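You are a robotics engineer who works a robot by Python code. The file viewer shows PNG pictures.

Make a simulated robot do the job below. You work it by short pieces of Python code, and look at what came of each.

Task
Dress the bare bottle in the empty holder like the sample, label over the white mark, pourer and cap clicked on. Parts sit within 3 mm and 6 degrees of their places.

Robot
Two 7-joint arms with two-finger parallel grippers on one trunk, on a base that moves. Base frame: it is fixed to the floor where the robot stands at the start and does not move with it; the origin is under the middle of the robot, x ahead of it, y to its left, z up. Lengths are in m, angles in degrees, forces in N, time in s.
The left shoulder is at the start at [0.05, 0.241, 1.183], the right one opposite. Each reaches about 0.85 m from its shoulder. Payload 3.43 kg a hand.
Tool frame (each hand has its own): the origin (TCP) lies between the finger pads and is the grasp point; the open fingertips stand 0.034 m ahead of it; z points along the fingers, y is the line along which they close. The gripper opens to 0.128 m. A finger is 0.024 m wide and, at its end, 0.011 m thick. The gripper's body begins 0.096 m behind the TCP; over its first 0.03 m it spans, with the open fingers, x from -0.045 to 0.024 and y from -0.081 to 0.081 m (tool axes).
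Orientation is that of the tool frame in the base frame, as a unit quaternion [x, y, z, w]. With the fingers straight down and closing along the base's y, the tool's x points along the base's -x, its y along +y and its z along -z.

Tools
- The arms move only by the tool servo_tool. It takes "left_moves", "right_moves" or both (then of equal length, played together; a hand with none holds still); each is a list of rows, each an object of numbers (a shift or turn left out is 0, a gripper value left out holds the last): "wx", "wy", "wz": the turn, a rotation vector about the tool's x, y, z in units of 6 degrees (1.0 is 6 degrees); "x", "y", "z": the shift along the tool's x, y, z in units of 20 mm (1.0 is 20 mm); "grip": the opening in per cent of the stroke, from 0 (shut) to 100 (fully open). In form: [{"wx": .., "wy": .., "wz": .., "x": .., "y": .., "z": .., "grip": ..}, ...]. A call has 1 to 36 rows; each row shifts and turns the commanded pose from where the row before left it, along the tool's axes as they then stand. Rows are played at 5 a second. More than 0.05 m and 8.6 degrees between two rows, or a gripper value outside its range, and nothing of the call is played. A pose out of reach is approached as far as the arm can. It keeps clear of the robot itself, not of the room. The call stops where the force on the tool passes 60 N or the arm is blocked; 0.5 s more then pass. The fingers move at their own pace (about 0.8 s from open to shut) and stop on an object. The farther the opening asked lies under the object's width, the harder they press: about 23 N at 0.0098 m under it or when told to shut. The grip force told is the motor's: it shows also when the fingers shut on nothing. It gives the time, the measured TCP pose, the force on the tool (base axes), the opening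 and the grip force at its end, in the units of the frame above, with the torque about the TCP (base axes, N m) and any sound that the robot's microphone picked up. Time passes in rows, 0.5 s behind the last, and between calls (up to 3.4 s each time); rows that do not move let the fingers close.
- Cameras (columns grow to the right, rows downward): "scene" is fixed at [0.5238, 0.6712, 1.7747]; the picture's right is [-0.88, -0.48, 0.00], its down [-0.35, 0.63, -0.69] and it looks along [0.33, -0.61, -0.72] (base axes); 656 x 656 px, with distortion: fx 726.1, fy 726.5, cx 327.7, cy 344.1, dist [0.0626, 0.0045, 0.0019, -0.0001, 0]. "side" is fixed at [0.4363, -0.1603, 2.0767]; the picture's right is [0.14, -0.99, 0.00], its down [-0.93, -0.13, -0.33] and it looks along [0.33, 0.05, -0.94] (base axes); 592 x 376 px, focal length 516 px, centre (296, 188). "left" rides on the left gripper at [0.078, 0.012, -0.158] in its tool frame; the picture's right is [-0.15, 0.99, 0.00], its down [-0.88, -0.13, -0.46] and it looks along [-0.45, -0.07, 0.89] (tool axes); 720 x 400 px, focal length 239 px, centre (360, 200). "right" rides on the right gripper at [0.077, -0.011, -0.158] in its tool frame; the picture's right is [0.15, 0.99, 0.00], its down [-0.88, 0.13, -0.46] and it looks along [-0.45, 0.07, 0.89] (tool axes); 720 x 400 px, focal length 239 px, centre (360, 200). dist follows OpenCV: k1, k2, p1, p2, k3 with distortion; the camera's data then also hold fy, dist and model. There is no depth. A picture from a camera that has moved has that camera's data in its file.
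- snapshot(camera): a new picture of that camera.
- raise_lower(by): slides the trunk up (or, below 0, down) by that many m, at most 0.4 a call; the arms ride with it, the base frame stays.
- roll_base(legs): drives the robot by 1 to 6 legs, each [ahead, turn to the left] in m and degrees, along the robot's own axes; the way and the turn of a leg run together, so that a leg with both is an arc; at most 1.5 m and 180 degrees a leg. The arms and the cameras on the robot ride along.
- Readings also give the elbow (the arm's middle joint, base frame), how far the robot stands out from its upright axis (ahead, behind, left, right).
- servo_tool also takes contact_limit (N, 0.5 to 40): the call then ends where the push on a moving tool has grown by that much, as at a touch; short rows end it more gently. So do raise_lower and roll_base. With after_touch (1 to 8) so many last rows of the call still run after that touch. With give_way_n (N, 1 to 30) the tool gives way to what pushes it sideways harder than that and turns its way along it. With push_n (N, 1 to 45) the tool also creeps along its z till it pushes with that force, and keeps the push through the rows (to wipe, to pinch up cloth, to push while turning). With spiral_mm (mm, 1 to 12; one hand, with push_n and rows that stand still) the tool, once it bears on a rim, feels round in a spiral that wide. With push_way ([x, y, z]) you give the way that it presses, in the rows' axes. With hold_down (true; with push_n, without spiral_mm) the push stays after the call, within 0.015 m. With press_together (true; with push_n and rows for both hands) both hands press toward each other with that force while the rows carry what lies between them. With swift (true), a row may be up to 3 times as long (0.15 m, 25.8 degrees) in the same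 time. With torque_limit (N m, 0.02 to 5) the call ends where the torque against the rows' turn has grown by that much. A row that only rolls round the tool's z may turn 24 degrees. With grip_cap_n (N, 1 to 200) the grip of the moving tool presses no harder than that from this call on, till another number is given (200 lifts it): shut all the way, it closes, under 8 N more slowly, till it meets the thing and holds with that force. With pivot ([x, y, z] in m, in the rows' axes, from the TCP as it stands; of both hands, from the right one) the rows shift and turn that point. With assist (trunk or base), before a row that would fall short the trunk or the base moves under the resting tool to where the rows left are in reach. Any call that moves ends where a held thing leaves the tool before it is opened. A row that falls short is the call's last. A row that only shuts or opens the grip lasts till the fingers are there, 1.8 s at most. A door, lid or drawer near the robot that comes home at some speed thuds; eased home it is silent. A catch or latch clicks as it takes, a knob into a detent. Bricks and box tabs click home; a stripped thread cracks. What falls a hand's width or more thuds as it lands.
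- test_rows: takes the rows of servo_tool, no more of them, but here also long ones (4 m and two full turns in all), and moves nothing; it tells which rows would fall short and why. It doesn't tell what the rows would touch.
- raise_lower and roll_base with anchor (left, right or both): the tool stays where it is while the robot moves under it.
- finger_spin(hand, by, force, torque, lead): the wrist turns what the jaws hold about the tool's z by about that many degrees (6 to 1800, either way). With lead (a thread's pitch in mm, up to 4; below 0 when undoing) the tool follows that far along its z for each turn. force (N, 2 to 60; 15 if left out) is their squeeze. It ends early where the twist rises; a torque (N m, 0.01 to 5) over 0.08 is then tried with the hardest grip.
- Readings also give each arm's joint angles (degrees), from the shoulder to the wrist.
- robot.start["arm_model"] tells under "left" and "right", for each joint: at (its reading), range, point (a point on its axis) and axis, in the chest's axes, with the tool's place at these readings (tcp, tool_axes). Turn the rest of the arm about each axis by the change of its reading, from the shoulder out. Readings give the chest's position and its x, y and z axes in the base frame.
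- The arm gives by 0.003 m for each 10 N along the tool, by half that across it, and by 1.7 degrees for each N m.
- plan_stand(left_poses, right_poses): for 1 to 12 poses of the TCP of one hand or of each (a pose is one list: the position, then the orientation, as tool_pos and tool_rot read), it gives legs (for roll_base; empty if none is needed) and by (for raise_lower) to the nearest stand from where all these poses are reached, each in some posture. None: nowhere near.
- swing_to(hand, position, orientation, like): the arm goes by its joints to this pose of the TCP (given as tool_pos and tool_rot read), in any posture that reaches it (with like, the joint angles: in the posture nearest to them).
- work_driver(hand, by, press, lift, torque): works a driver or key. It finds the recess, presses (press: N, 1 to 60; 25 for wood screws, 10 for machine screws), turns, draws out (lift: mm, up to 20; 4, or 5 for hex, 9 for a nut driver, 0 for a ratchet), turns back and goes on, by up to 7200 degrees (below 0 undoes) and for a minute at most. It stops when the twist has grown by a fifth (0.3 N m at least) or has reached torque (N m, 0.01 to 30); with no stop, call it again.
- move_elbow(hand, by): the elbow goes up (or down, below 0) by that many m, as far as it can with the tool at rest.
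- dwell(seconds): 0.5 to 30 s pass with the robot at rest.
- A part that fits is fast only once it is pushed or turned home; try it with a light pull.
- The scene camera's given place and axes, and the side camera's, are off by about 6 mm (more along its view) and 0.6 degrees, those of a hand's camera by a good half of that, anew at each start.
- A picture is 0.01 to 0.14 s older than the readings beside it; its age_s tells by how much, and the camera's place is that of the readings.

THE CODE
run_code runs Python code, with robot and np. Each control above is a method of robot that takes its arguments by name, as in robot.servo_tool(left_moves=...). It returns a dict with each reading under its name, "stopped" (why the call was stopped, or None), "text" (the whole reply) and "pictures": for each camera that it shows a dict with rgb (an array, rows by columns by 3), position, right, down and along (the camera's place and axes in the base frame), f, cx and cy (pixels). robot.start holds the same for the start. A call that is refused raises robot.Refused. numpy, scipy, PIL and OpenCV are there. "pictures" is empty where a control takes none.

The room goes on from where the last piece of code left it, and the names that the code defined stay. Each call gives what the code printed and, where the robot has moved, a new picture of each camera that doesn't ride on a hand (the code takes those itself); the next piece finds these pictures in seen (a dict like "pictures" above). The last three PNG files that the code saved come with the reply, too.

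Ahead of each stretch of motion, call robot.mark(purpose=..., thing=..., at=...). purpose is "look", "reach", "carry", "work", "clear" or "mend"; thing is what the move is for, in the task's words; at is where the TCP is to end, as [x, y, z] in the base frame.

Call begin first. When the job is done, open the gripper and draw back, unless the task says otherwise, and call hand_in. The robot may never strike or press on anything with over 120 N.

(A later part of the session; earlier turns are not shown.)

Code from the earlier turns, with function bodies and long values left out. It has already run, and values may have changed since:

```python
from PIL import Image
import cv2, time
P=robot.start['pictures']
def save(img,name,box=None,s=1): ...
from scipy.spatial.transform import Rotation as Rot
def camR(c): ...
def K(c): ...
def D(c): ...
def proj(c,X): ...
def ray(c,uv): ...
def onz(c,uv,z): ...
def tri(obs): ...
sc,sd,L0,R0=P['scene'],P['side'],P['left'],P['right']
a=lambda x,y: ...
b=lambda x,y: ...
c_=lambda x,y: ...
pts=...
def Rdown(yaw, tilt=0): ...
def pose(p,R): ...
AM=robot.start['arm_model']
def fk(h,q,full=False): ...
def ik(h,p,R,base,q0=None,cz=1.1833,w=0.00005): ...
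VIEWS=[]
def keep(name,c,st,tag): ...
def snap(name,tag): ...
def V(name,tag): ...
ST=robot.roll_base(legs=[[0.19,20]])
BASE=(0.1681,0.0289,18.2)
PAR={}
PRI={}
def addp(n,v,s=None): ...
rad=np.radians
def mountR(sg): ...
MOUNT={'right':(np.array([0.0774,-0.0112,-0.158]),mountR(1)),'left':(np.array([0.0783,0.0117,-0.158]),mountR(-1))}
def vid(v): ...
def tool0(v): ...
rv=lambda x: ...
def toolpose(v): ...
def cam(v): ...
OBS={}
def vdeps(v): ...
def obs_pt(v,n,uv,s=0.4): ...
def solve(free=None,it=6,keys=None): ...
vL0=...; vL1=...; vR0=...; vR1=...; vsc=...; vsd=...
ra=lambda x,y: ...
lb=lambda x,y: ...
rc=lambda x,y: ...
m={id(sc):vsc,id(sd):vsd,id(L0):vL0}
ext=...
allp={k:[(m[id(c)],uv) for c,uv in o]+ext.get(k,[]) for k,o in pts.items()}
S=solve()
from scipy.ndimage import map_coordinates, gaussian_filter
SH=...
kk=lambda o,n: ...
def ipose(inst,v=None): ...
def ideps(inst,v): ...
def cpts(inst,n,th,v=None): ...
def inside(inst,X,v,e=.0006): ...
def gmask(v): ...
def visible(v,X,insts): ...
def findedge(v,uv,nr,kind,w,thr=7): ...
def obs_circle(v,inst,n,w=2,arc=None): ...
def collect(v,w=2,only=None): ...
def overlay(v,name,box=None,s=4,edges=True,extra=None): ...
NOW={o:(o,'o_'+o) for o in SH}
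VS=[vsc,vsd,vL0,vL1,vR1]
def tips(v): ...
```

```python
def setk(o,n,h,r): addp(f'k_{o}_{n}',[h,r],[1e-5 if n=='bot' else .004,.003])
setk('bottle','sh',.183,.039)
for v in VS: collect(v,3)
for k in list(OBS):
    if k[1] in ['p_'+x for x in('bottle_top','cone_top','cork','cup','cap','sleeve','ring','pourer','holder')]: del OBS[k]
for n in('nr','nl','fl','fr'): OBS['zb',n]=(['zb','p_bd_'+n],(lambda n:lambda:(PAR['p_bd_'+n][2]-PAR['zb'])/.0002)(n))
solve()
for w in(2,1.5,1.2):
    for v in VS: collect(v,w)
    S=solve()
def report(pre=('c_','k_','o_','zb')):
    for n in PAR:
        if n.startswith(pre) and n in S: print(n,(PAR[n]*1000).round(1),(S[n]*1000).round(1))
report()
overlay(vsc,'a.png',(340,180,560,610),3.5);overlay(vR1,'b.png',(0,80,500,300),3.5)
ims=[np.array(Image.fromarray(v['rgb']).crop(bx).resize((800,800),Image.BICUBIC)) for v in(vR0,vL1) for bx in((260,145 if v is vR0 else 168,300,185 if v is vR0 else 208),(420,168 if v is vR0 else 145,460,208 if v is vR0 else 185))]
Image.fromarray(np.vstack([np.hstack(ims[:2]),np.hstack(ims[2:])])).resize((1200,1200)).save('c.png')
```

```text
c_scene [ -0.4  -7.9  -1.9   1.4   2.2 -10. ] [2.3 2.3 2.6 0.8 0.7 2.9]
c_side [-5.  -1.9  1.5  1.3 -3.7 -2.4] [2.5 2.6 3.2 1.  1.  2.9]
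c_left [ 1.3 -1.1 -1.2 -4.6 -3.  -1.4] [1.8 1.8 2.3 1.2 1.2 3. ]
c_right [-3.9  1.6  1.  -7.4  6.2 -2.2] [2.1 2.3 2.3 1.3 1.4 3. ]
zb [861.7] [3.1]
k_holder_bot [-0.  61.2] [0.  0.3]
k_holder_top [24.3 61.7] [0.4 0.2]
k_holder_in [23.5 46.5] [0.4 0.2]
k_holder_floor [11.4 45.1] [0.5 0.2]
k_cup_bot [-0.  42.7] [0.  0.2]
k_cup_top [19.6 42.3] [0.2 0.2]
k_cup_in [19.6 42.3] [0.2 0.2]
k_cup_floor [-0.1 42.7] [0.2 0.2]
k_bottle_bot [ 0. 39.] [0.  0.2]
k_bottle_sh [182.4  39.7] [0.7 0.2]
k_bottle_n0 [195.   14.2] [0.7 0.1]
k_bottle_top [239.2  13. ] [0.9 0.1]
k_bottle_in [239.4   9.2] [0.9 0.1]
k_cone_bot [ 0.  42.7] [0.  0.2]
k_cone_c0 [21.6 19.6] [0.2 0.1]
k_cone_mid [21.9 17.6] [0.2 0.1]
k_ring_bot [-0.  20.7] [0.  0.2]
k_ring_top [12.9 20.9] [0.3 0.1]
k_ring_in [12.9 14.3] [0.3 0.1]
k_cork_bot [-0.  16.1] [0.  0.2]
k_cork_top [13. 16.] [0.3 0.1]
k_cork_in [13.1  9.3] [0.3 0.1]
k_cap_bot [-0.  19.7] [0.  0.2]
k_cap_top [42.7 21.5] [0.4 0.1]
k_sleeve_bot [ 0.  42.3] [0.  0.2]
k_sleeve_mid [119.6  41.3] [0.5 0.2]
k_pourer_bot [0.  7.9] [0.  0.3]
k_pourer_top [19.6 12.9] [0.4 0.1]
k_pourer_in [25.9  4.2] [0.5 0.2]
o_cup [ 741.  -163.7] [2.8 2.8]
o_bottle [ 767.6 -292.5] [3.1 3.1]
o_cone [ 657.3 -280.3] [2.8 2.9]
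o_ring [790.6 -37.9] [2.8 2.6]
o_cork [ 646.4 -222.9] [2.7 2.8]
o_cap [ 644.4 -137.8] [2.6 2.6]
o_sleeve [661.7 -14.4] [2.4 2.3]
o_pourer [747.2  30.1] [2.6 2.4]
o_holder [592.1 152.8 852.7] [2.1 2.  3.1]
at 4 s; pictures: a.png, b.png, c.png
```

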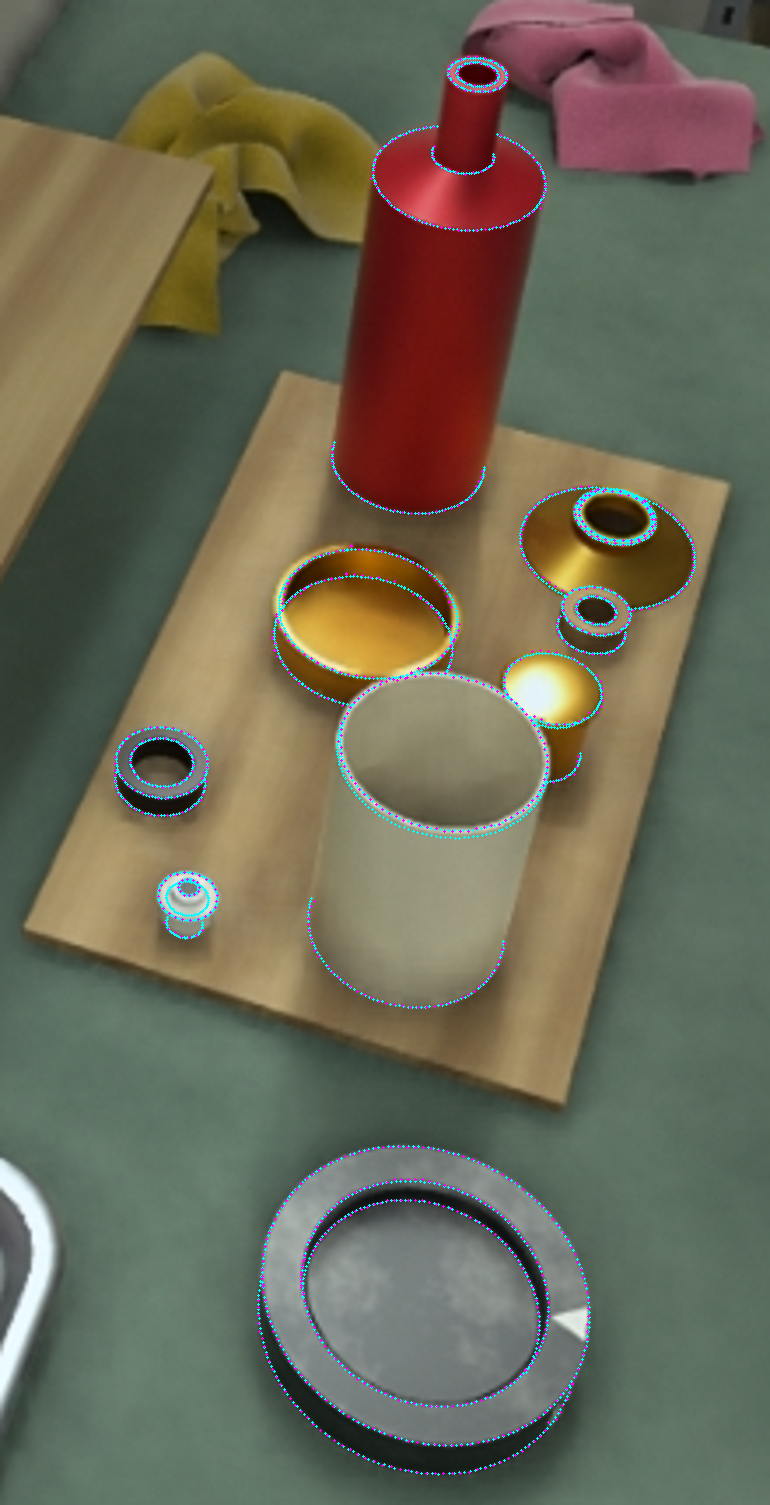

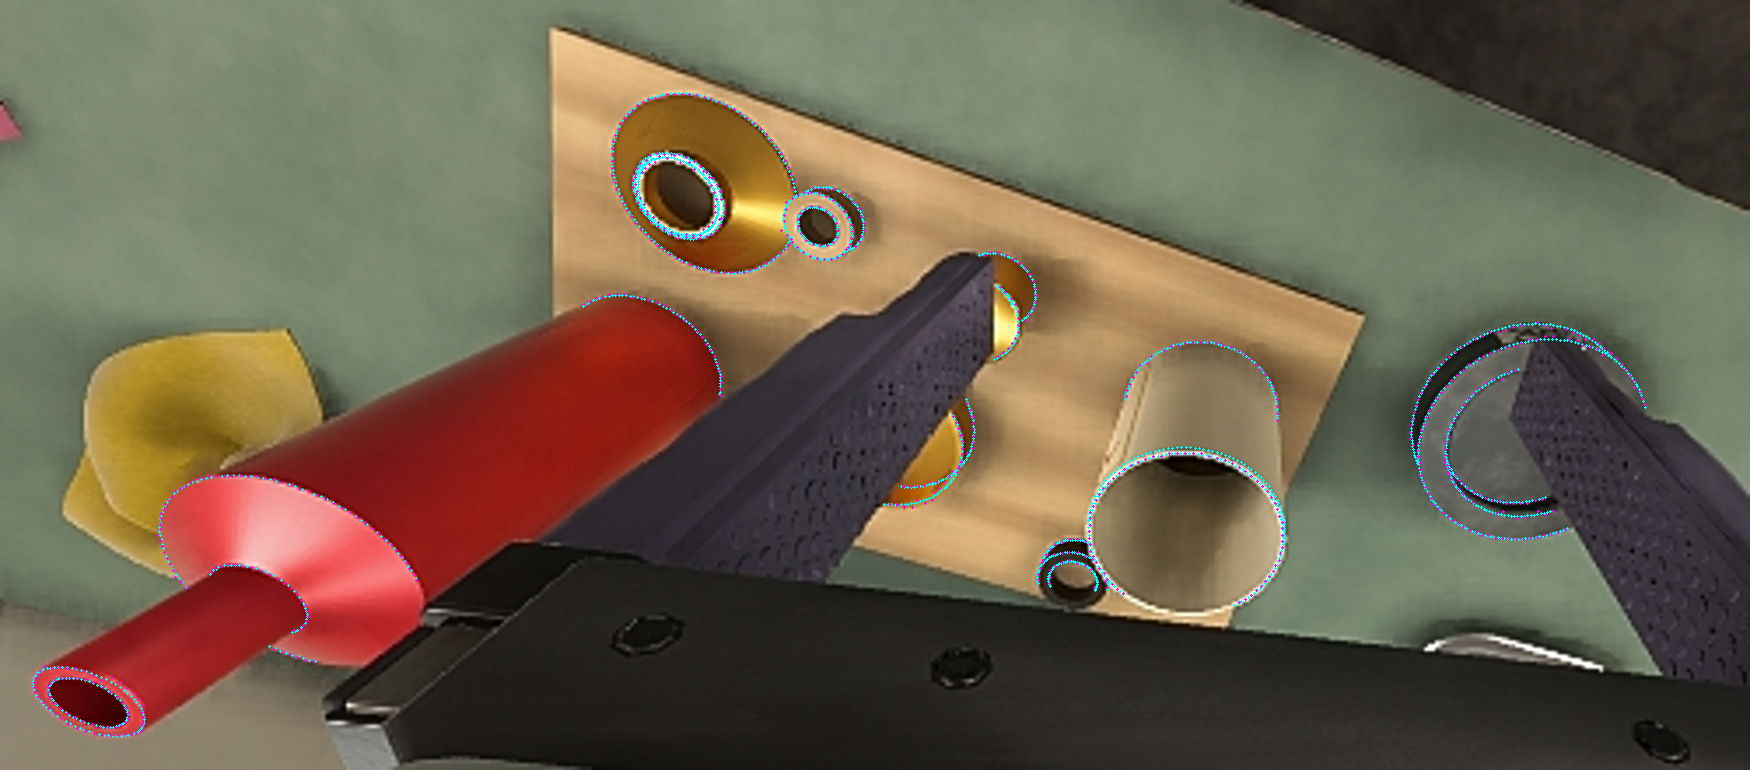

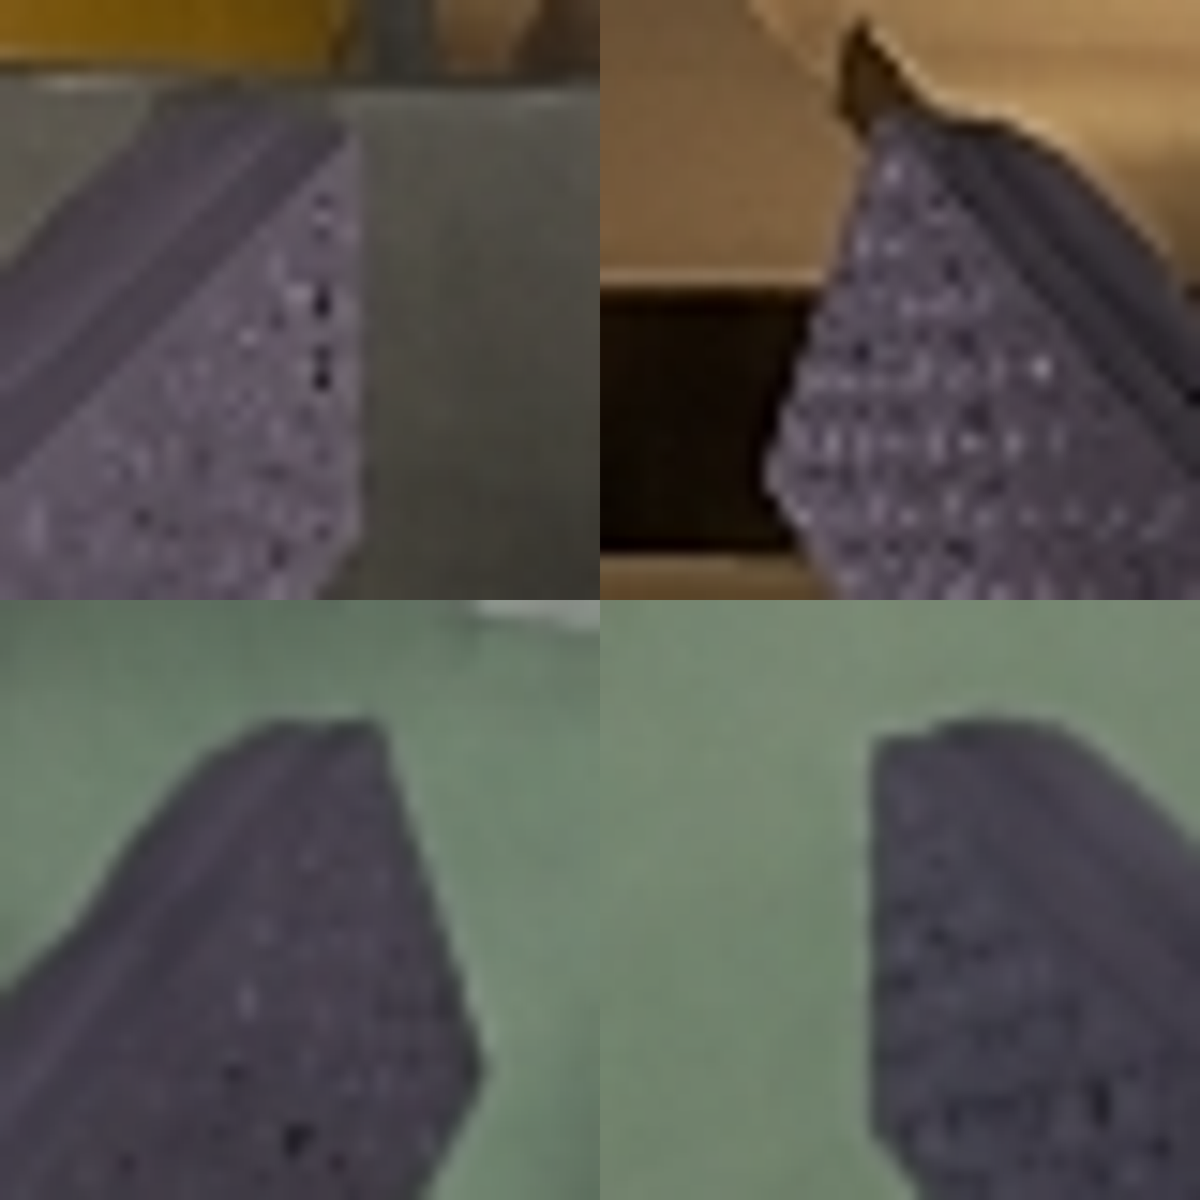

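```python
addp('tip',[.0118,.064,.0335],[.0007,.001,.0007])
TIPUV={'right':(vR0,[(284.0,153.0),(284.2,180.7),(438.5,175.3),(430.8,200.0)]),'left':(vL1,[(285.3,175.9),(292.5,199.7),(438.1,154.2),(438.1,180.7)])}
for h,(v,uv) in TIPUV.items():
    def f(v=v,uv=np.array(uv)):
        p,R=toolpose(v);X=p+(np.array([[1,-1,1],[-1,-1,1],[1,1,1],[-1,1,1]])*PAR['tip'])@R.T;return (proj(cam(v),X)-uv).ravel()/.35
    OBS['tips',h]=(['c_'+h,'tip'],f)
# rounded rims: use the bright ridge only
SH['cup']['mid']=(.02,.0425,'r');setk('cup','mid',.02,.0425)
for o,n,h,r in[('cup','top',.0196,.0445),('cup','in',.0196,.0405),('cone','c0',.015,.0195),('cone','top',.022,.0195),('sleeve','top',.1196,.0423)]:
    SH[o][n]=(h,r,'n');setk(o,n,h,r)
setk('cup','floor',.003,.0405)
for w in(1.5,1.2):
    for v in VS: collect(v,w)
    S=solve()
report(('c_','o_','zb','tip','k_cup','v_'));print(OBS['tips','right'][1](),OBS['tips','left'][1]())
# sample
xs,ys,zs=tri([(cam(v),uv) for v,uv in allp['samplecap']])[0];zt=PAR['o_holder'][2];z0=zt+.012
for o,z in dict(holder=zt,cup=z0,bottle=z0+.003,sleeve=z0+.02,cone=z0+.003+.183,ring=z0+.003+.205,cap=zs-.0427).items(): addp('s_'+o,[xs,ys,z],.005)
SAMPLE=[(o,'s_'+o) for o in('holder','cup','bottle','sleeve','cone','ring','cap')]
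for o,n in SAMPLE[1:]: OBS['ax',n]=([n,'s_holder'],(lambda n:lambda:(PAR[n][:2]-PAR['s_holder'][:2])/.00003)(n));OBS['ax',n][1].c=1e4
for v in(vsc,vsd): v['insts']=list(NOW.values())+SAMPLE
overlay(vsc,'a.png',(0,516,180,656),6,edges=False);overlay(vsd,'b.png',(0,65,110,170),10,edges=False)
save(V('scene','drv')['rgb'],'c.png',(456,250,656,620),3)
```

```text
c_scene [  2.7  -7.3  -1.    0.7   1.8 -12. ] [1.2 1.2 2.  0.8 0.7 1.4]
c_side [-2.8 -5.5  4.3  1.2 -3.  -4.5] [1.4 1.4 2.3 1.  1.1 1.5]
c_left [-0.7 -2.8 -0.3 -3.3 -3.3  0.4] [0.7 0.3 1.6 1.2 1.2 1.5]
c_right [-3.5 -2.   1.8 -6.8  5.6 -0.8] [0.7 0.4 1.6 1.3 1.4 1.5]
v_left_start [-0.3  0.1  0.2  0.   0.1 -0.2] [0.4 0.4 0.4 1.  1.  0.9]
v_right_drv [ 0.9  0.4 -0.2  0.4  0.1 -0.1] [0.4 0.4 0.4 1.1 1.2 1.1]
v_left_drv [-0.5 -0.3 -0.   0.3  0.  -0.2] [0.4 0.4 0.4 1.  1.  0.9]
v_right_start [-0.1 -0.   0.1  0.1  0.1 -0.3] [0.5 0.5 0.5 1.1 1.2 1.1]
zb [859.2] [1.8]
k_cup_bot [-0.  43.6] [0.  0.2]
k_cup_floor [ 0.6 41.6] [0.5 0.3]
o_cup [ 744.6 -168.8] [1.  0.7]
o_bottle [ 770.2 -297.4] [1.1 0.9]
o_cone [ 659.4 -284.9] [1.  0.9]
o_ring [793.9 -41.7] [1.  0.6]
o_cork [ 648.6 -227.3] [0.9 0.8]
o_cap [ 646.8 -141.9] [0.8 0.6]
o_sleeve [664.4 -17.8] [0.8 0.5]
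o_pourer [750.4  26.6] [0.9 0.6]
o_holder [594.8 150.2 849.7] [0.7 0.4 1.8]
tip [11.9 64.7 33.5] [0.2 0.5 0.7]
k_cup_mid [20.7 42.2] [0.3 0.1]
[-0.0719  1.1799 -0.9895 -0.6005  0.6955 -0.8042  0.3293 -0.4977] [ 0.1967 -0.0761  1.2949  1.5826 -0.3579  0.031  -0.5437 -0.0339]
at 4 s; pictures: a.png, b.png, c.png
```

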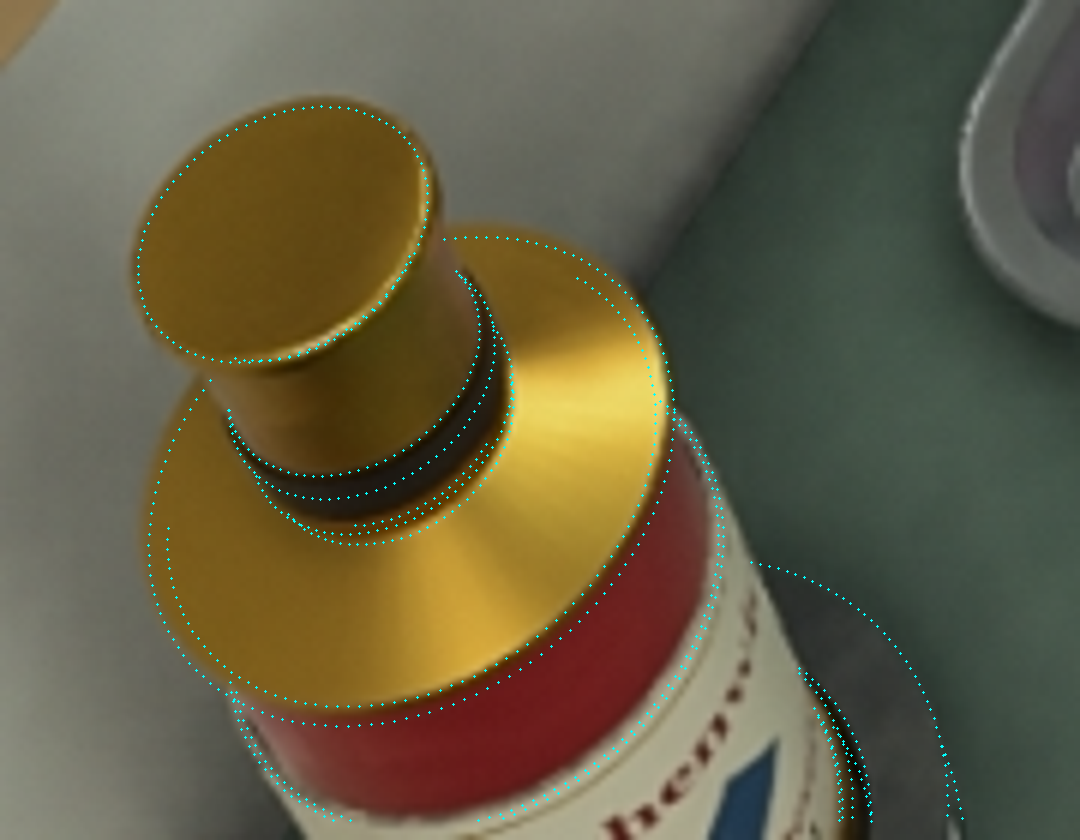

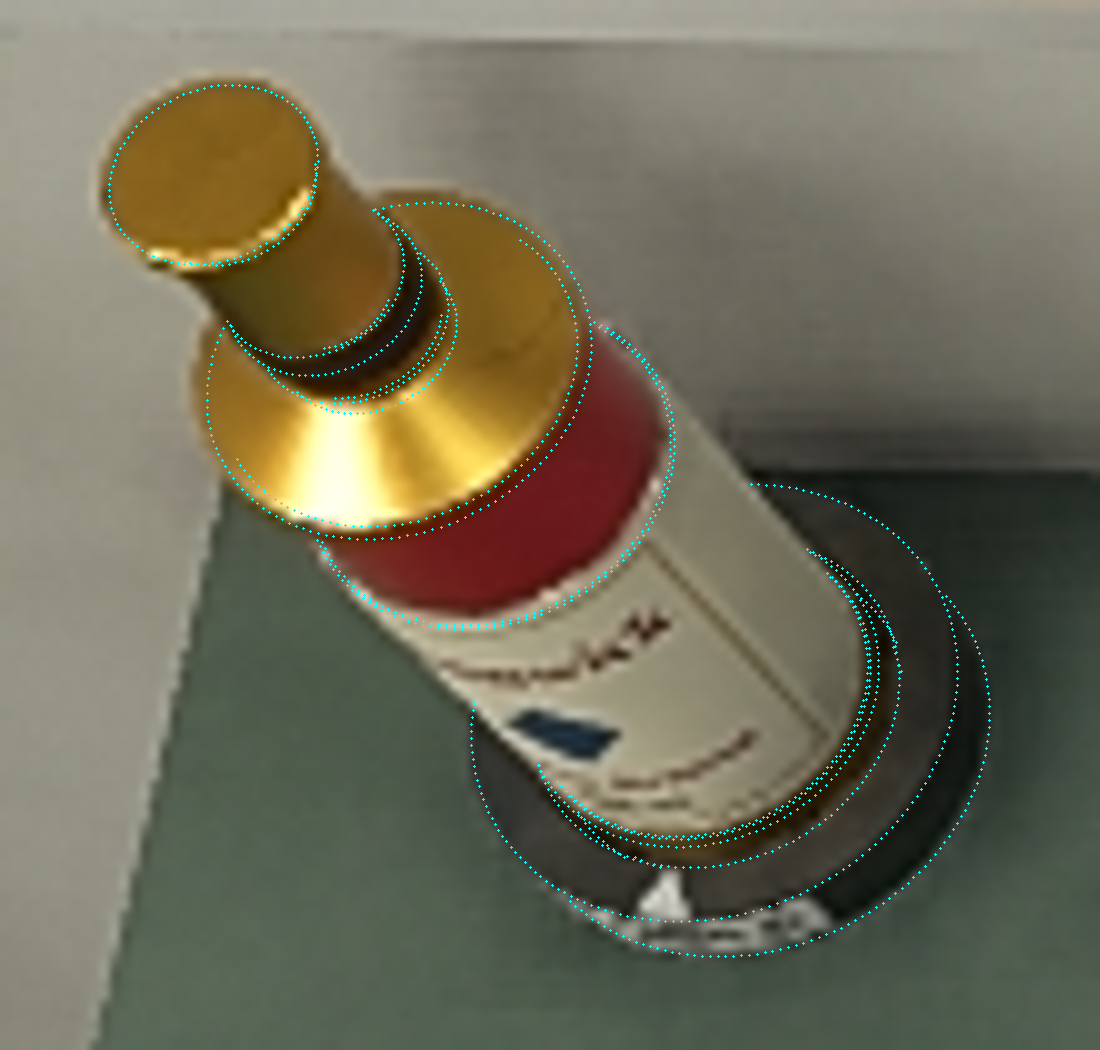

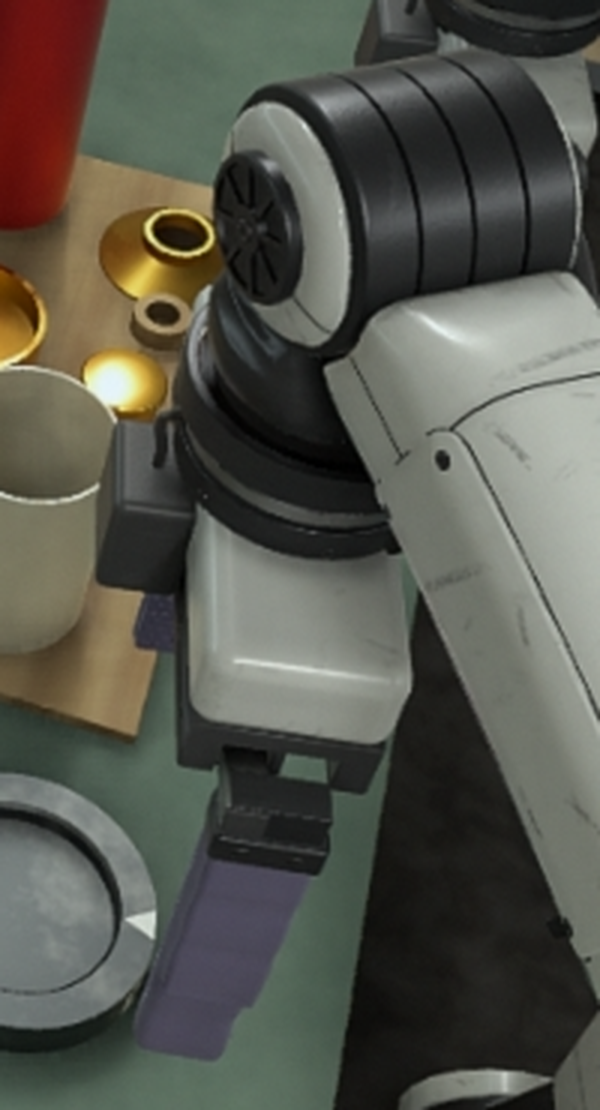

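```python
for o in('sleeve','cone','ring'): PAR['s_'+o][2]+=.004
setk('cap','top',.0415,.023)
for v in(vsc,vsd):
    for w in (1.5,):
        for i in SAMPLE:
            if i[0] in('bottle','cup'): continue
            for n in SH[i[0]]: obs_circle(v,i,n,w)
sk=[k for k in OBS if str(k[1]).startswith('s_')]
S=solve(free=[n for o,n in SAMPLE])
for o,n in SAMPLE: print(n,PAR[n],'over holder bottom',round(PAR[n][2]-PAR['s_holder'][2],4))
for k in sk: del OBS[k]
def unwrap(v,inst,a0,a1,h0=-.0,h1=.12,r=.0423,insts=None):
    A,Hh=np.meshgrid(np.radians(np.arange(a0,a1,.25)),np.arange(h1,h0,-.0004));p,R=ipose(inst,v)
    N=np.stack([np.cos(A),np.sin(A),0*A],-1)@R.T;X=p+r*N+Hh[...,None]*R[:,2];c=cam(v)
    uv=(proj(c,X.reshape(-1,3))-.5).reshape(A.shape+(2,)).astype(np.float32)
    im=cv2.remap(v['rgb'],uv[...,0],uv[...,1],cv2.INTER_CUBIC);im[((c['position']-X)*N).sum(-1)<0]=0
    im=np.vstack([im,np.full((30,im.shape[1],3),255,np.uint8)])
    for a_ in range(a0,a1,5):
        x=(a_-a0)*4;cv2.line(im,(x,im.shape[0]-30),(x,im.shape[0]-(18 if a_%10==0 else 24)),(0,0,0))
        if a_%20==0: cv2.putText(im,str(a_),(x-14,im.shape[0]-4),0,.45,(0,0,0))
    return im
Image.fromarray(np.vstack([unwrap(v,('sleeve','s_sleeve'),80,320) for v in(vsc,vsd)])).save('a.png')
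Image.fromarray(np.vstack([unwrap(v,NOW['sleeve'],180,440) for v in(vsc,vsd,vR1)])).save('b.png')
def markdir(v,inst):
    A,Rr=np.meshgrid(np.radians(np.arange(165,210,.1)),np.arange(.049,.060,.0002));p,R=ipose(inst,v)
    X=p+np.stack([Rr*np.cos(A),Rr*np.sin(A),0*A+kk('holder','top')[0]],-1)
    uv=(proj(cam(v),X.reshape(-1,3))-.5).reshape(A.shape+(2,)).astype(np.float32)
    g=cv2.remap(v['rgb'],uv[...,0],uv[...,1],cv2.INTER_CUBIC).min(-1).astype(float);w=np.clip(g-(g.max()+np.median(g))/2,0,None)
    return round(np.degrees((A*w).sum()/w.sum()),1)
print('mark',[markdir(v,NOW['holder']) for v in(vsc,vsd,vL0,vL1)],'sample',markdir(vsd,SAMPLE[0]))
overlay(vsc,'c.png',(0,516,180,656),6)
for v in(vsc,vsd): v['insts']=list(NOW.values())
```

```text
s_holder [0.9208 0.4868 0.8516] over holder bottom 0.0
s_cup [0.9208 0.4868 0.8617] over holder bottom 0.0102
s_bottle [0.9208 0.4868 0.8647] over holder bottom 0.0132
s_sleeve [0.9208 0.4868 0.8855] over holder bottom 0.0339
s_cone [0.9208 0.4868 1.0539] over holder bottom 0.2023
s_ring [0.9207 0.4868 1.0747] over holder bottom 0.2231
s_cap [0.9207 0.4868 1.09  ] over holder bottom 0.2384
mark [np.float64(194.7), np.float64(193.9), np.float64(194.5), np.float64(194.5)] sample 184.0
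at 4 s; pictures: a.png, b.png, c.png
```

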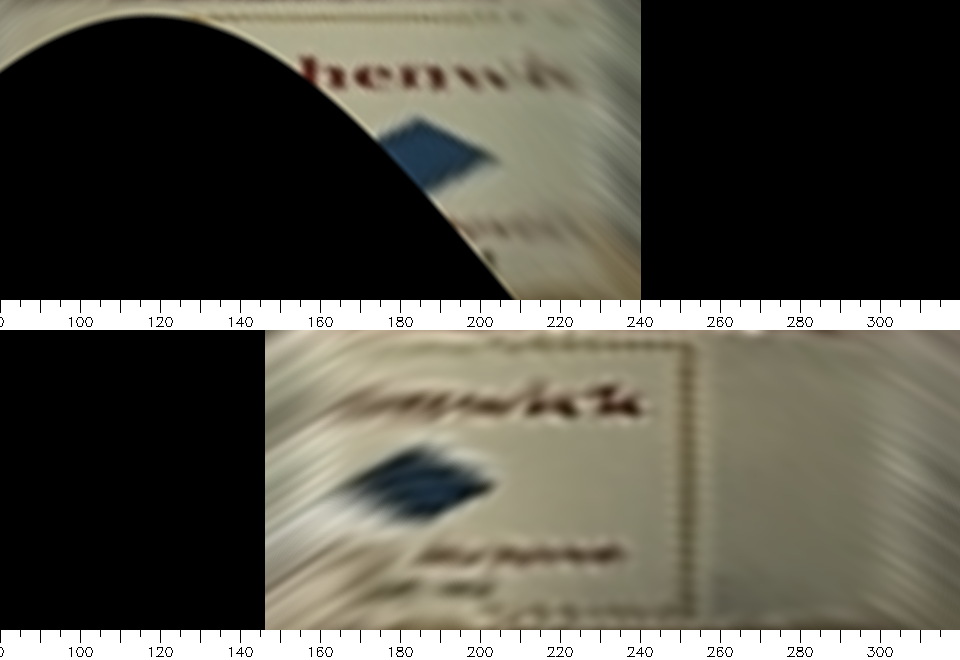

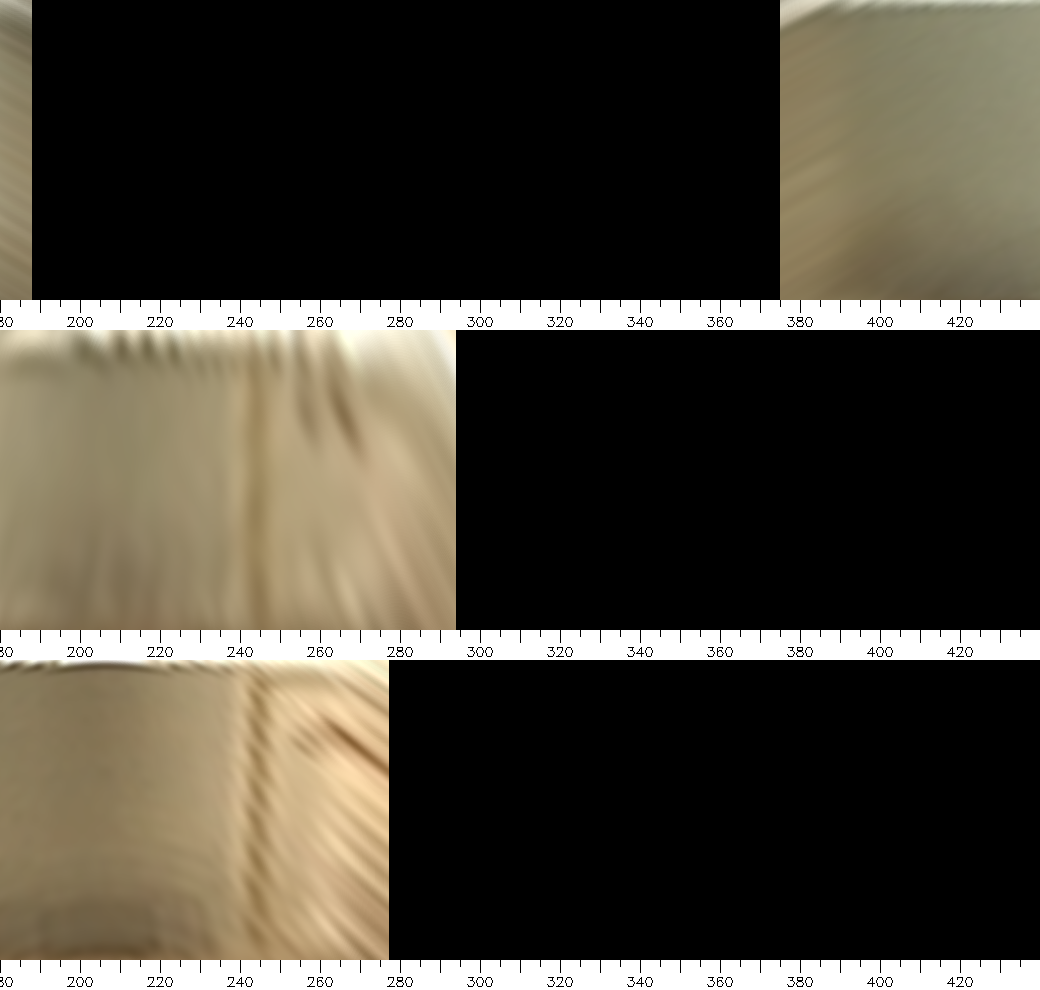

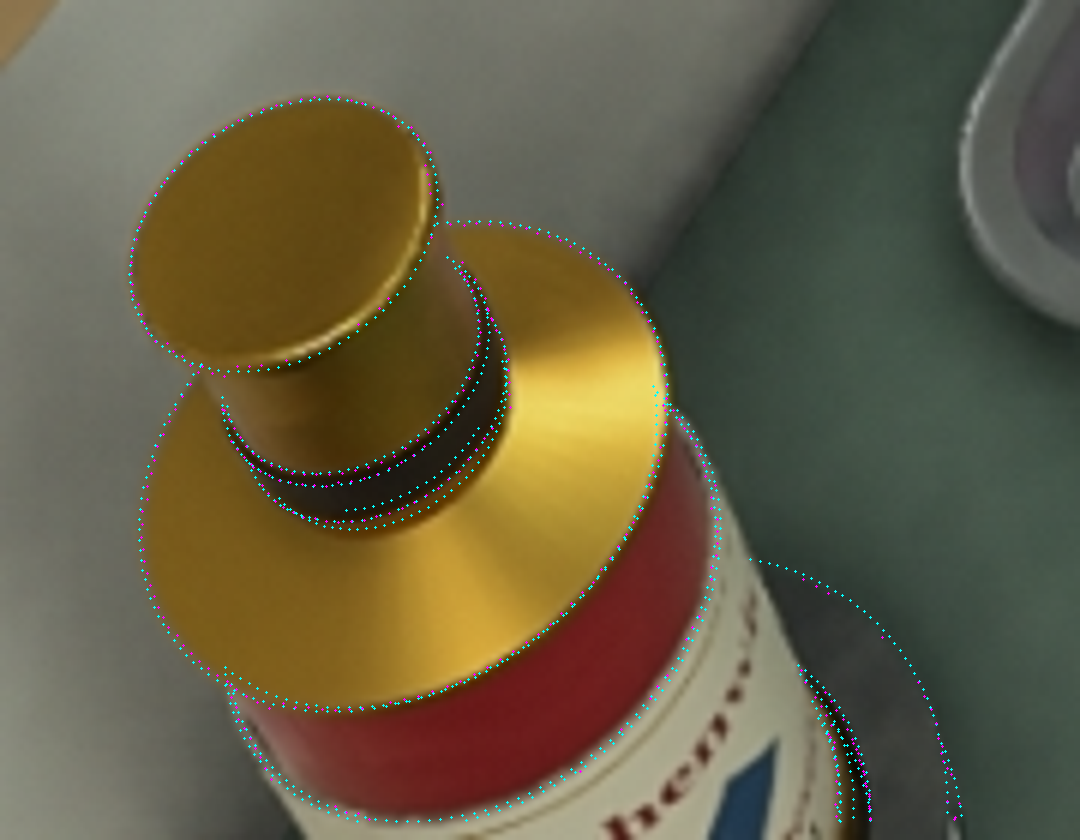

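```python
from scipy.spatial.transform import Slerp
CUR={h:(toolpose(V(h,'drv'))[0],Rot.from_matrix(toolpose(V(h,'drv'))[1])) for h in MOUNT}
def dense(pts,rnd=.05):
    # polyline with rounded corners
    pts=[np.array(p,float) for p in pts];out=[pts[0]]
    for i in range(1,len(pts)-1):
        a,b,c=pts[i-1:i+2];la,lc=np.linalg.norm(a-b),np.linalg.norm(c-b);r=rnd[i-1] if np.ndim(rnd) else rnd
        A=b+(a-b)/la*min(r,la*(1 if i==1 else .5));C=b+(c-b)/lc*min(r,lc*(1 if i==len(pts)-2 else .5))
        out+=list(np.linspace(out[-1],A,30)[1:]);out+=[(1-t)**2*A+2*t*(1-t)*b+t*t*C for t in np.linspace(0,1,30)[1:]]
    out+=list(np.linspace(out[-1],pts[-1],30)[1:]);return np.array(out)
def plan(h,pts,R1=None,v=.036,wmax=7.5,rnd=.05,rs=(0,1),n=None,ramp=2.5):
    p0,R0_=CUR[h];R1=R0_ if R1 is None else R1;X=dense([p0]+list(pts),rnd)
    s=np.r_[0,np.cumsum(np.linalg.norm(np.diff(X,axis=0),axis=1)+1e-12)];u=np.linspace(0,1,400)
    X=np.c_[[np.interp(u*s[-1],s,X[:,i]) for i in range(3)]].T
    a=np.clip((u-rs[0])/(rs[1]-rs[0]),0,1);a=.5*a+.5*a*a*(3-2*a);ang=np.degrees((R0_.inv()*R1).magnitude())
    T=np.r_[0,np.cumsum(np.maximum(s[-1]/399/v,np.diff(a)*ang/wmax))]
    n=n or max(1,int(np.ceil(T[-1]+min(ramp-1,T[-1]))));k=np.arange(n)
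    sp=np.minimum(1,np.minimum(k+1,n-k)/ramp);tt=np.cumsum(sp)/sp.sum()*T[-1];uu=np.interp(tt,T,u)
    sl=Slerp([0,1],Rot.concatenate([R0_,R1]))
    return [(np.array([np.interp(x,u,X[:,i]) for i in range(3)]),sl(np.interp(x,u,a))) for x in uu]
def rows(h,poses,grip=None):
    p,R=CUR[h];out=[]
    for i,(q,Q) in enumerate(poses):
        d=R.inv().apply(q-p)/.02;w=np.degrees((R.inv()*Q).as_rotvec())/6
        out.append(dict(zip(('x','y','z','wx','wy','wz'),map(float,np.r_[d,w]))));p,R=q,Q
    for i,g in (grip or {}).items(): out[i]['grip']=float(np.clip(g/.128*100,0,100))
    return out
def brief(r,h='right'):
    R=Rot.from_quat(r[h+'_tool_rot'])
    print('t',r['t'],'pos',r[h+'_tool_pos'],'err mm',((np.array(r[h+'_tool_pos'])-CUR[h][0])*1000).round(1),'rot err',np.degrees((R*CUR[h][1].inv()).as_rotvec()).round(2),'F',r[h+'_force'],'T',r[h+'_torque'],'w',r[h+'_grip_width'],'gf',r[h+'_grasp_force'],'q',r[h+'_joint angles'])
    print('   ',[l for l in r['text'].split('\n') if not l.startswith(('t:','left_tool','left_force','left_torque','left_gr','left_joint','left_elbow','right_tool','right_force:','right_torque:','right_gr','right_joint','right_elbow','trunk travel','robot x','stands out','chest axes'))])
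def go(right=None,left=None,grip=None,**kw):
    global ST
    a={}
    if right: a['right_moves']=rows('right',right,grip)
    if left: a['left_moves']=rows('left',left)
    ST=robot.servo_tool(**a,**kw)
    for h,ps in(('right',right),('left',left)):
        if ps:
            CUR[h]=ps[-1];brief(ST,h)
            if ST['stopped'] or 'push_n' in kw or 'give_way_n' in kw: CUR[h]=(np.array(ST[h+'_tool_pos']),Rot.from_quat(ST[h+'_tool_rot']))
    return ST
H=PAR['o_holder'][:2].copy();cup=PAR['o_cup'].copy()
pl=np.r_[H+.185*np.array([np.cos(rad(136)),np.sin(rad(136))]),1.10];Rl=Rdown(-44,55)
print(ik('left',pl,Rl,BASE))
PL=plan('left',[pl],Rl);PRr=plan('right',[np.r_[cup,1.09],np.r_[cup,.955]],Rdown(-38),rnd=.11,rs=(0,.75));n=max(len(PL),len(PRr))
PL=plan('left',[pl],Rl,n=n);PRr=plan('right',[np.r_[cup,1.09],np.r_[cup,.955]],Rdown(-38),rnd=.11,rs=(0,.75),n=n)
print(n,np.array([p for p,R in PRr]))
print(robot.test_rows(left_moves=rows('left',PL),right_moves=rows('right',PRr))['text'])
```

```text
(array([  37.274 ,   43.6384,   -2.3122,  141.    ,  -89.9521,   94.8386, -169.    ]), np.float64(0.02779225038879135))
13 [[ 0.5439 -0.0554  1.1183]
 [ 0.5667 -0.0683  1.115 ]
 [ 0.5939 -0.0836  1.1112]
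 [ 0.6176 -0.097   1.1079]
 [ 0.6398 -0.1096  1.1048]
 [ 0.6618 -0.122   1.1012]
 [ 0.684  -0.1346  1.094 ]
 [ 0.7067 -0.1474  1.0804]
 [ 0.7268 -0.1587  1.057 ]
 [ 0.7391 -0.1657  1.0272]
 [ 0.7442 -0.1685  0.9947]
 [ 0.7446 -0.1688  0.9682]
 [ 0.7446 -0.1688  0.955 ]]
left hand would fall short: row 12 (row 12: joint 7 at its end (1 is at the shoulder); short by 0.01 m and 5.0 degrees; another posture of the arm reaches the last pose; with assist the robot looks for a place from which the rows are in reach)
at 4 s; pictures: scene, side
```

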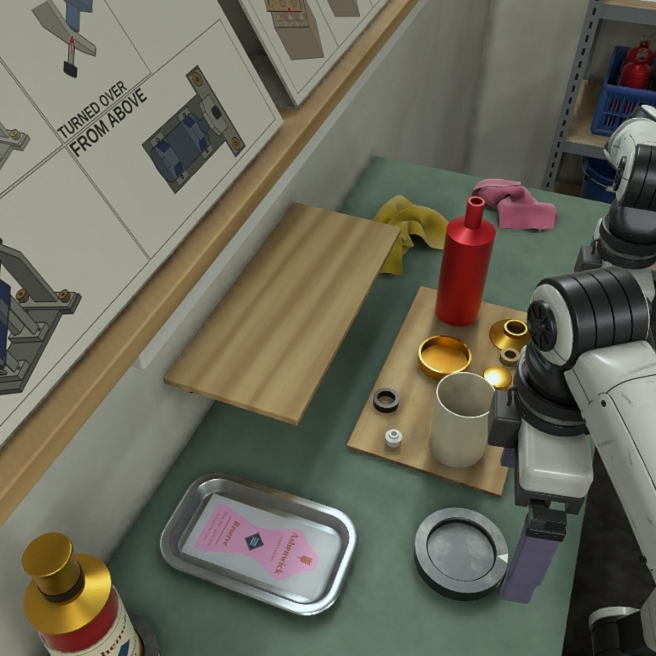

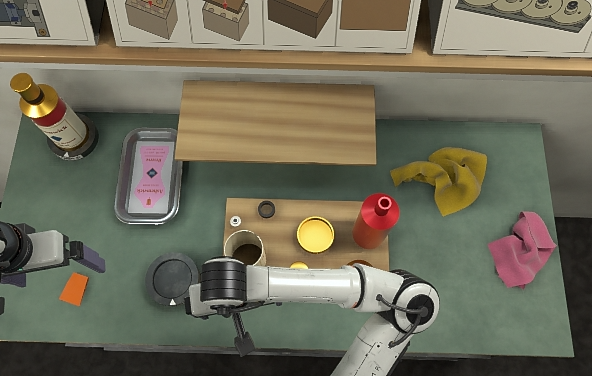

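```python
gm=vL1['gm'].copy();gm[:125,:135]=False
th=np.linspace(0,2*np.pi,12,endpoint=False)
TG=np.vstack([np.c_[H[0]+r*np.cos(th),H[1]+r*np.sin(th),0*th+z] for r,z in[(.062,.874),(.043,.94),(.043,1.0),(.043,1.055),(.025,1.1),(.025,1.135),(.025,1.16)]])
res=[]
for dr in(130,138,146):
  for z in(1.08,1.12):
    for dy in(-10,0,10,20):
      for tilt in(55,65):
        for roll in(-60,-30,0,30,60):
            p=np.r_[H+.19*np.array([np.cos(rad(dr)),np.sin(rad(dr))]),z];R=Rdown(dr-180+dy,tilt)*Rot.from_euler('z',roll,degrees=True)
            M=R.apply(MOUNT['left'][1]);c=dict(f=239.3,cx=360,cy=200,position=p+R.apply(MOUNT['left'][0]),right=M[0],down=M[1],along=M[2]);uv=proj(c,TG)
            if uv.min()<5 or uv[:,0].max()>715 or uv[:,1].max()>395: continue
            hid=gm[uv[:,1].astype(int),uv[:,0].astype(int)].sum()
            if hid>2: continue
            q,e=ik('left',p,R,BASE);rg=np.array(AM['left']['range']);mg=np.minimum(q-rg[:,0],rg[:,1]-q).min()
            if e<.001:
                cl=min(np.linalg.norm((p+R.apply([0,s*.07,.034]))[:2]-H) for s in(-1,1));d=c['position'][:2]-H
                res.append((round(np.degrees((CUR['left'][1].inv()*R).magnitude())),dr,z,dy,tilt,roll,int(hid),round(mg),round(cl,3),round(np.degrees(np.arctan2(d[1],d[0]))),c['position'].round(2),q.round(0)))
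for r in sorted(res,key=lambda r:r[0])[:25]: print(r)
```

```text
(56, 138, 1.12, -10, 55, -60, 2, 7, np.float64(0.142), 143, array([0.31, 0.36, 1.17]), array([ 110.,   86.,  -93.,  137.,  -57.,   49., -144.]))
(58, 130, 1.12, -10, 55, -60, 2, 12, np.float64(0.142), 135, array([0.34, 0.4 , 1.17]), array([ 104.,   82.,  -90.,  126.,  -47.,   55., -160.]))
(61, 130, 1.12, 10, 55, -30, 0, 4, np.float64(0.142), 139, array([0.32, 0.38, 1.15]), array([ 111.,   87.,  -93.,  140.,  -71.,   46., -155.]))
(66, 138, 1.12, -10, 65, -60, 0, 5, np.float64(0.147), 143, array([0.3 , 0.37, 1.14]), array([ 111.,   92., -102.,  139.,  -49.,   39., -159.]))
(72, 130, 1.12, -10, 55, -30, 0, 3, np.float64(0.168), 130, array([0.36, 0.43, 1.15]), array([  35.,   46.,    0.,  126.,  -75.,   93., -169.]))
(75, 138, 1.12, -10, 65, -30, 0, 5, np.float64(0.17), 138, array([0.32, 0.4 , 1.12]), array([  25.,   23.,   19.,  139.,  -86.,  104., -162.]))
at 4 s; pictures: none, as the robot has not moved
```

```python
pl=np.r_[H+.2*np.array([np.cos(rad(131)),np.sin(rad(131))]),1.115];Rl=Rdown(131-180-8,55)*Rot.from_euler('z',-56,degrees=True)
PL=plan('left',[pl],Rl,n=13);PRr=plan('right',[np.r_[cup,1.09],np.r_[cup,.945]],Rdown(-38),rnd=.11,rs=(0,.75),n=13)
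t=robot.test_rows(left_moves=rows('left',PL),right_moves=rows('right',PRr))['text'];print(t)
if 'fall short' not in t:
    robot.mark(purpose='reach',thing='base cup',at=[*map(float,cup),.904])
    go(PRr,PL,grip={4:.110})
    v=snap('right','cup0');u=snap('left','park')
    for x in(u,v): x['insts']=list(NOW.values())
    overlay(v,'a.png',None,2);overlay(u,'b.png',None,2)
```

```text
every row is in reach
t 6.6 pos [0.7445, -0.1705, 0.947] err mm [-0.1 -1.7  2. ] rot err [-0.03  0.25  0.19] F [0.5, 0.1, -0.1] T [-0.02, -0.02, -0.01] w 0.1101 gf 0.0 q [93.1, 61.1, -94.4, 91.4, -88.4, 88.3, -93.7]
    ["left joints allow a turn about the tool's z of: [10.0, -330.0]", "right joints allow a turn about the tool's z of: [260.0, -70.0]", 'chest position: [0.1676, 0.0286, 1.1847]', 'stops so far: 1']
t 6.6 pos [0.464, 0.3013, 1.1127] err mm [ 0.4  0.1 -2.3] rot err [-0.16 -0.21  0.14] F [-0.4, -0.7, -0.2] T [-0.01, -0.02, 0.02] w 0.1279 gf 0.0 q [94.4, 85.2, -80.4, 129.5, -50.0, 53.4, -161.8]
    ["left joints allow a turn about the tool's z of: [10.0, -330.0]", "right joints allow a turn about the tool's z of: [260.0, -70.0]", 'chest position: [0.1676, 0.0286, 1.1847]', 'stops so far: 1']
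at 7 s; pictures: scene, side, a.png, b.png
```

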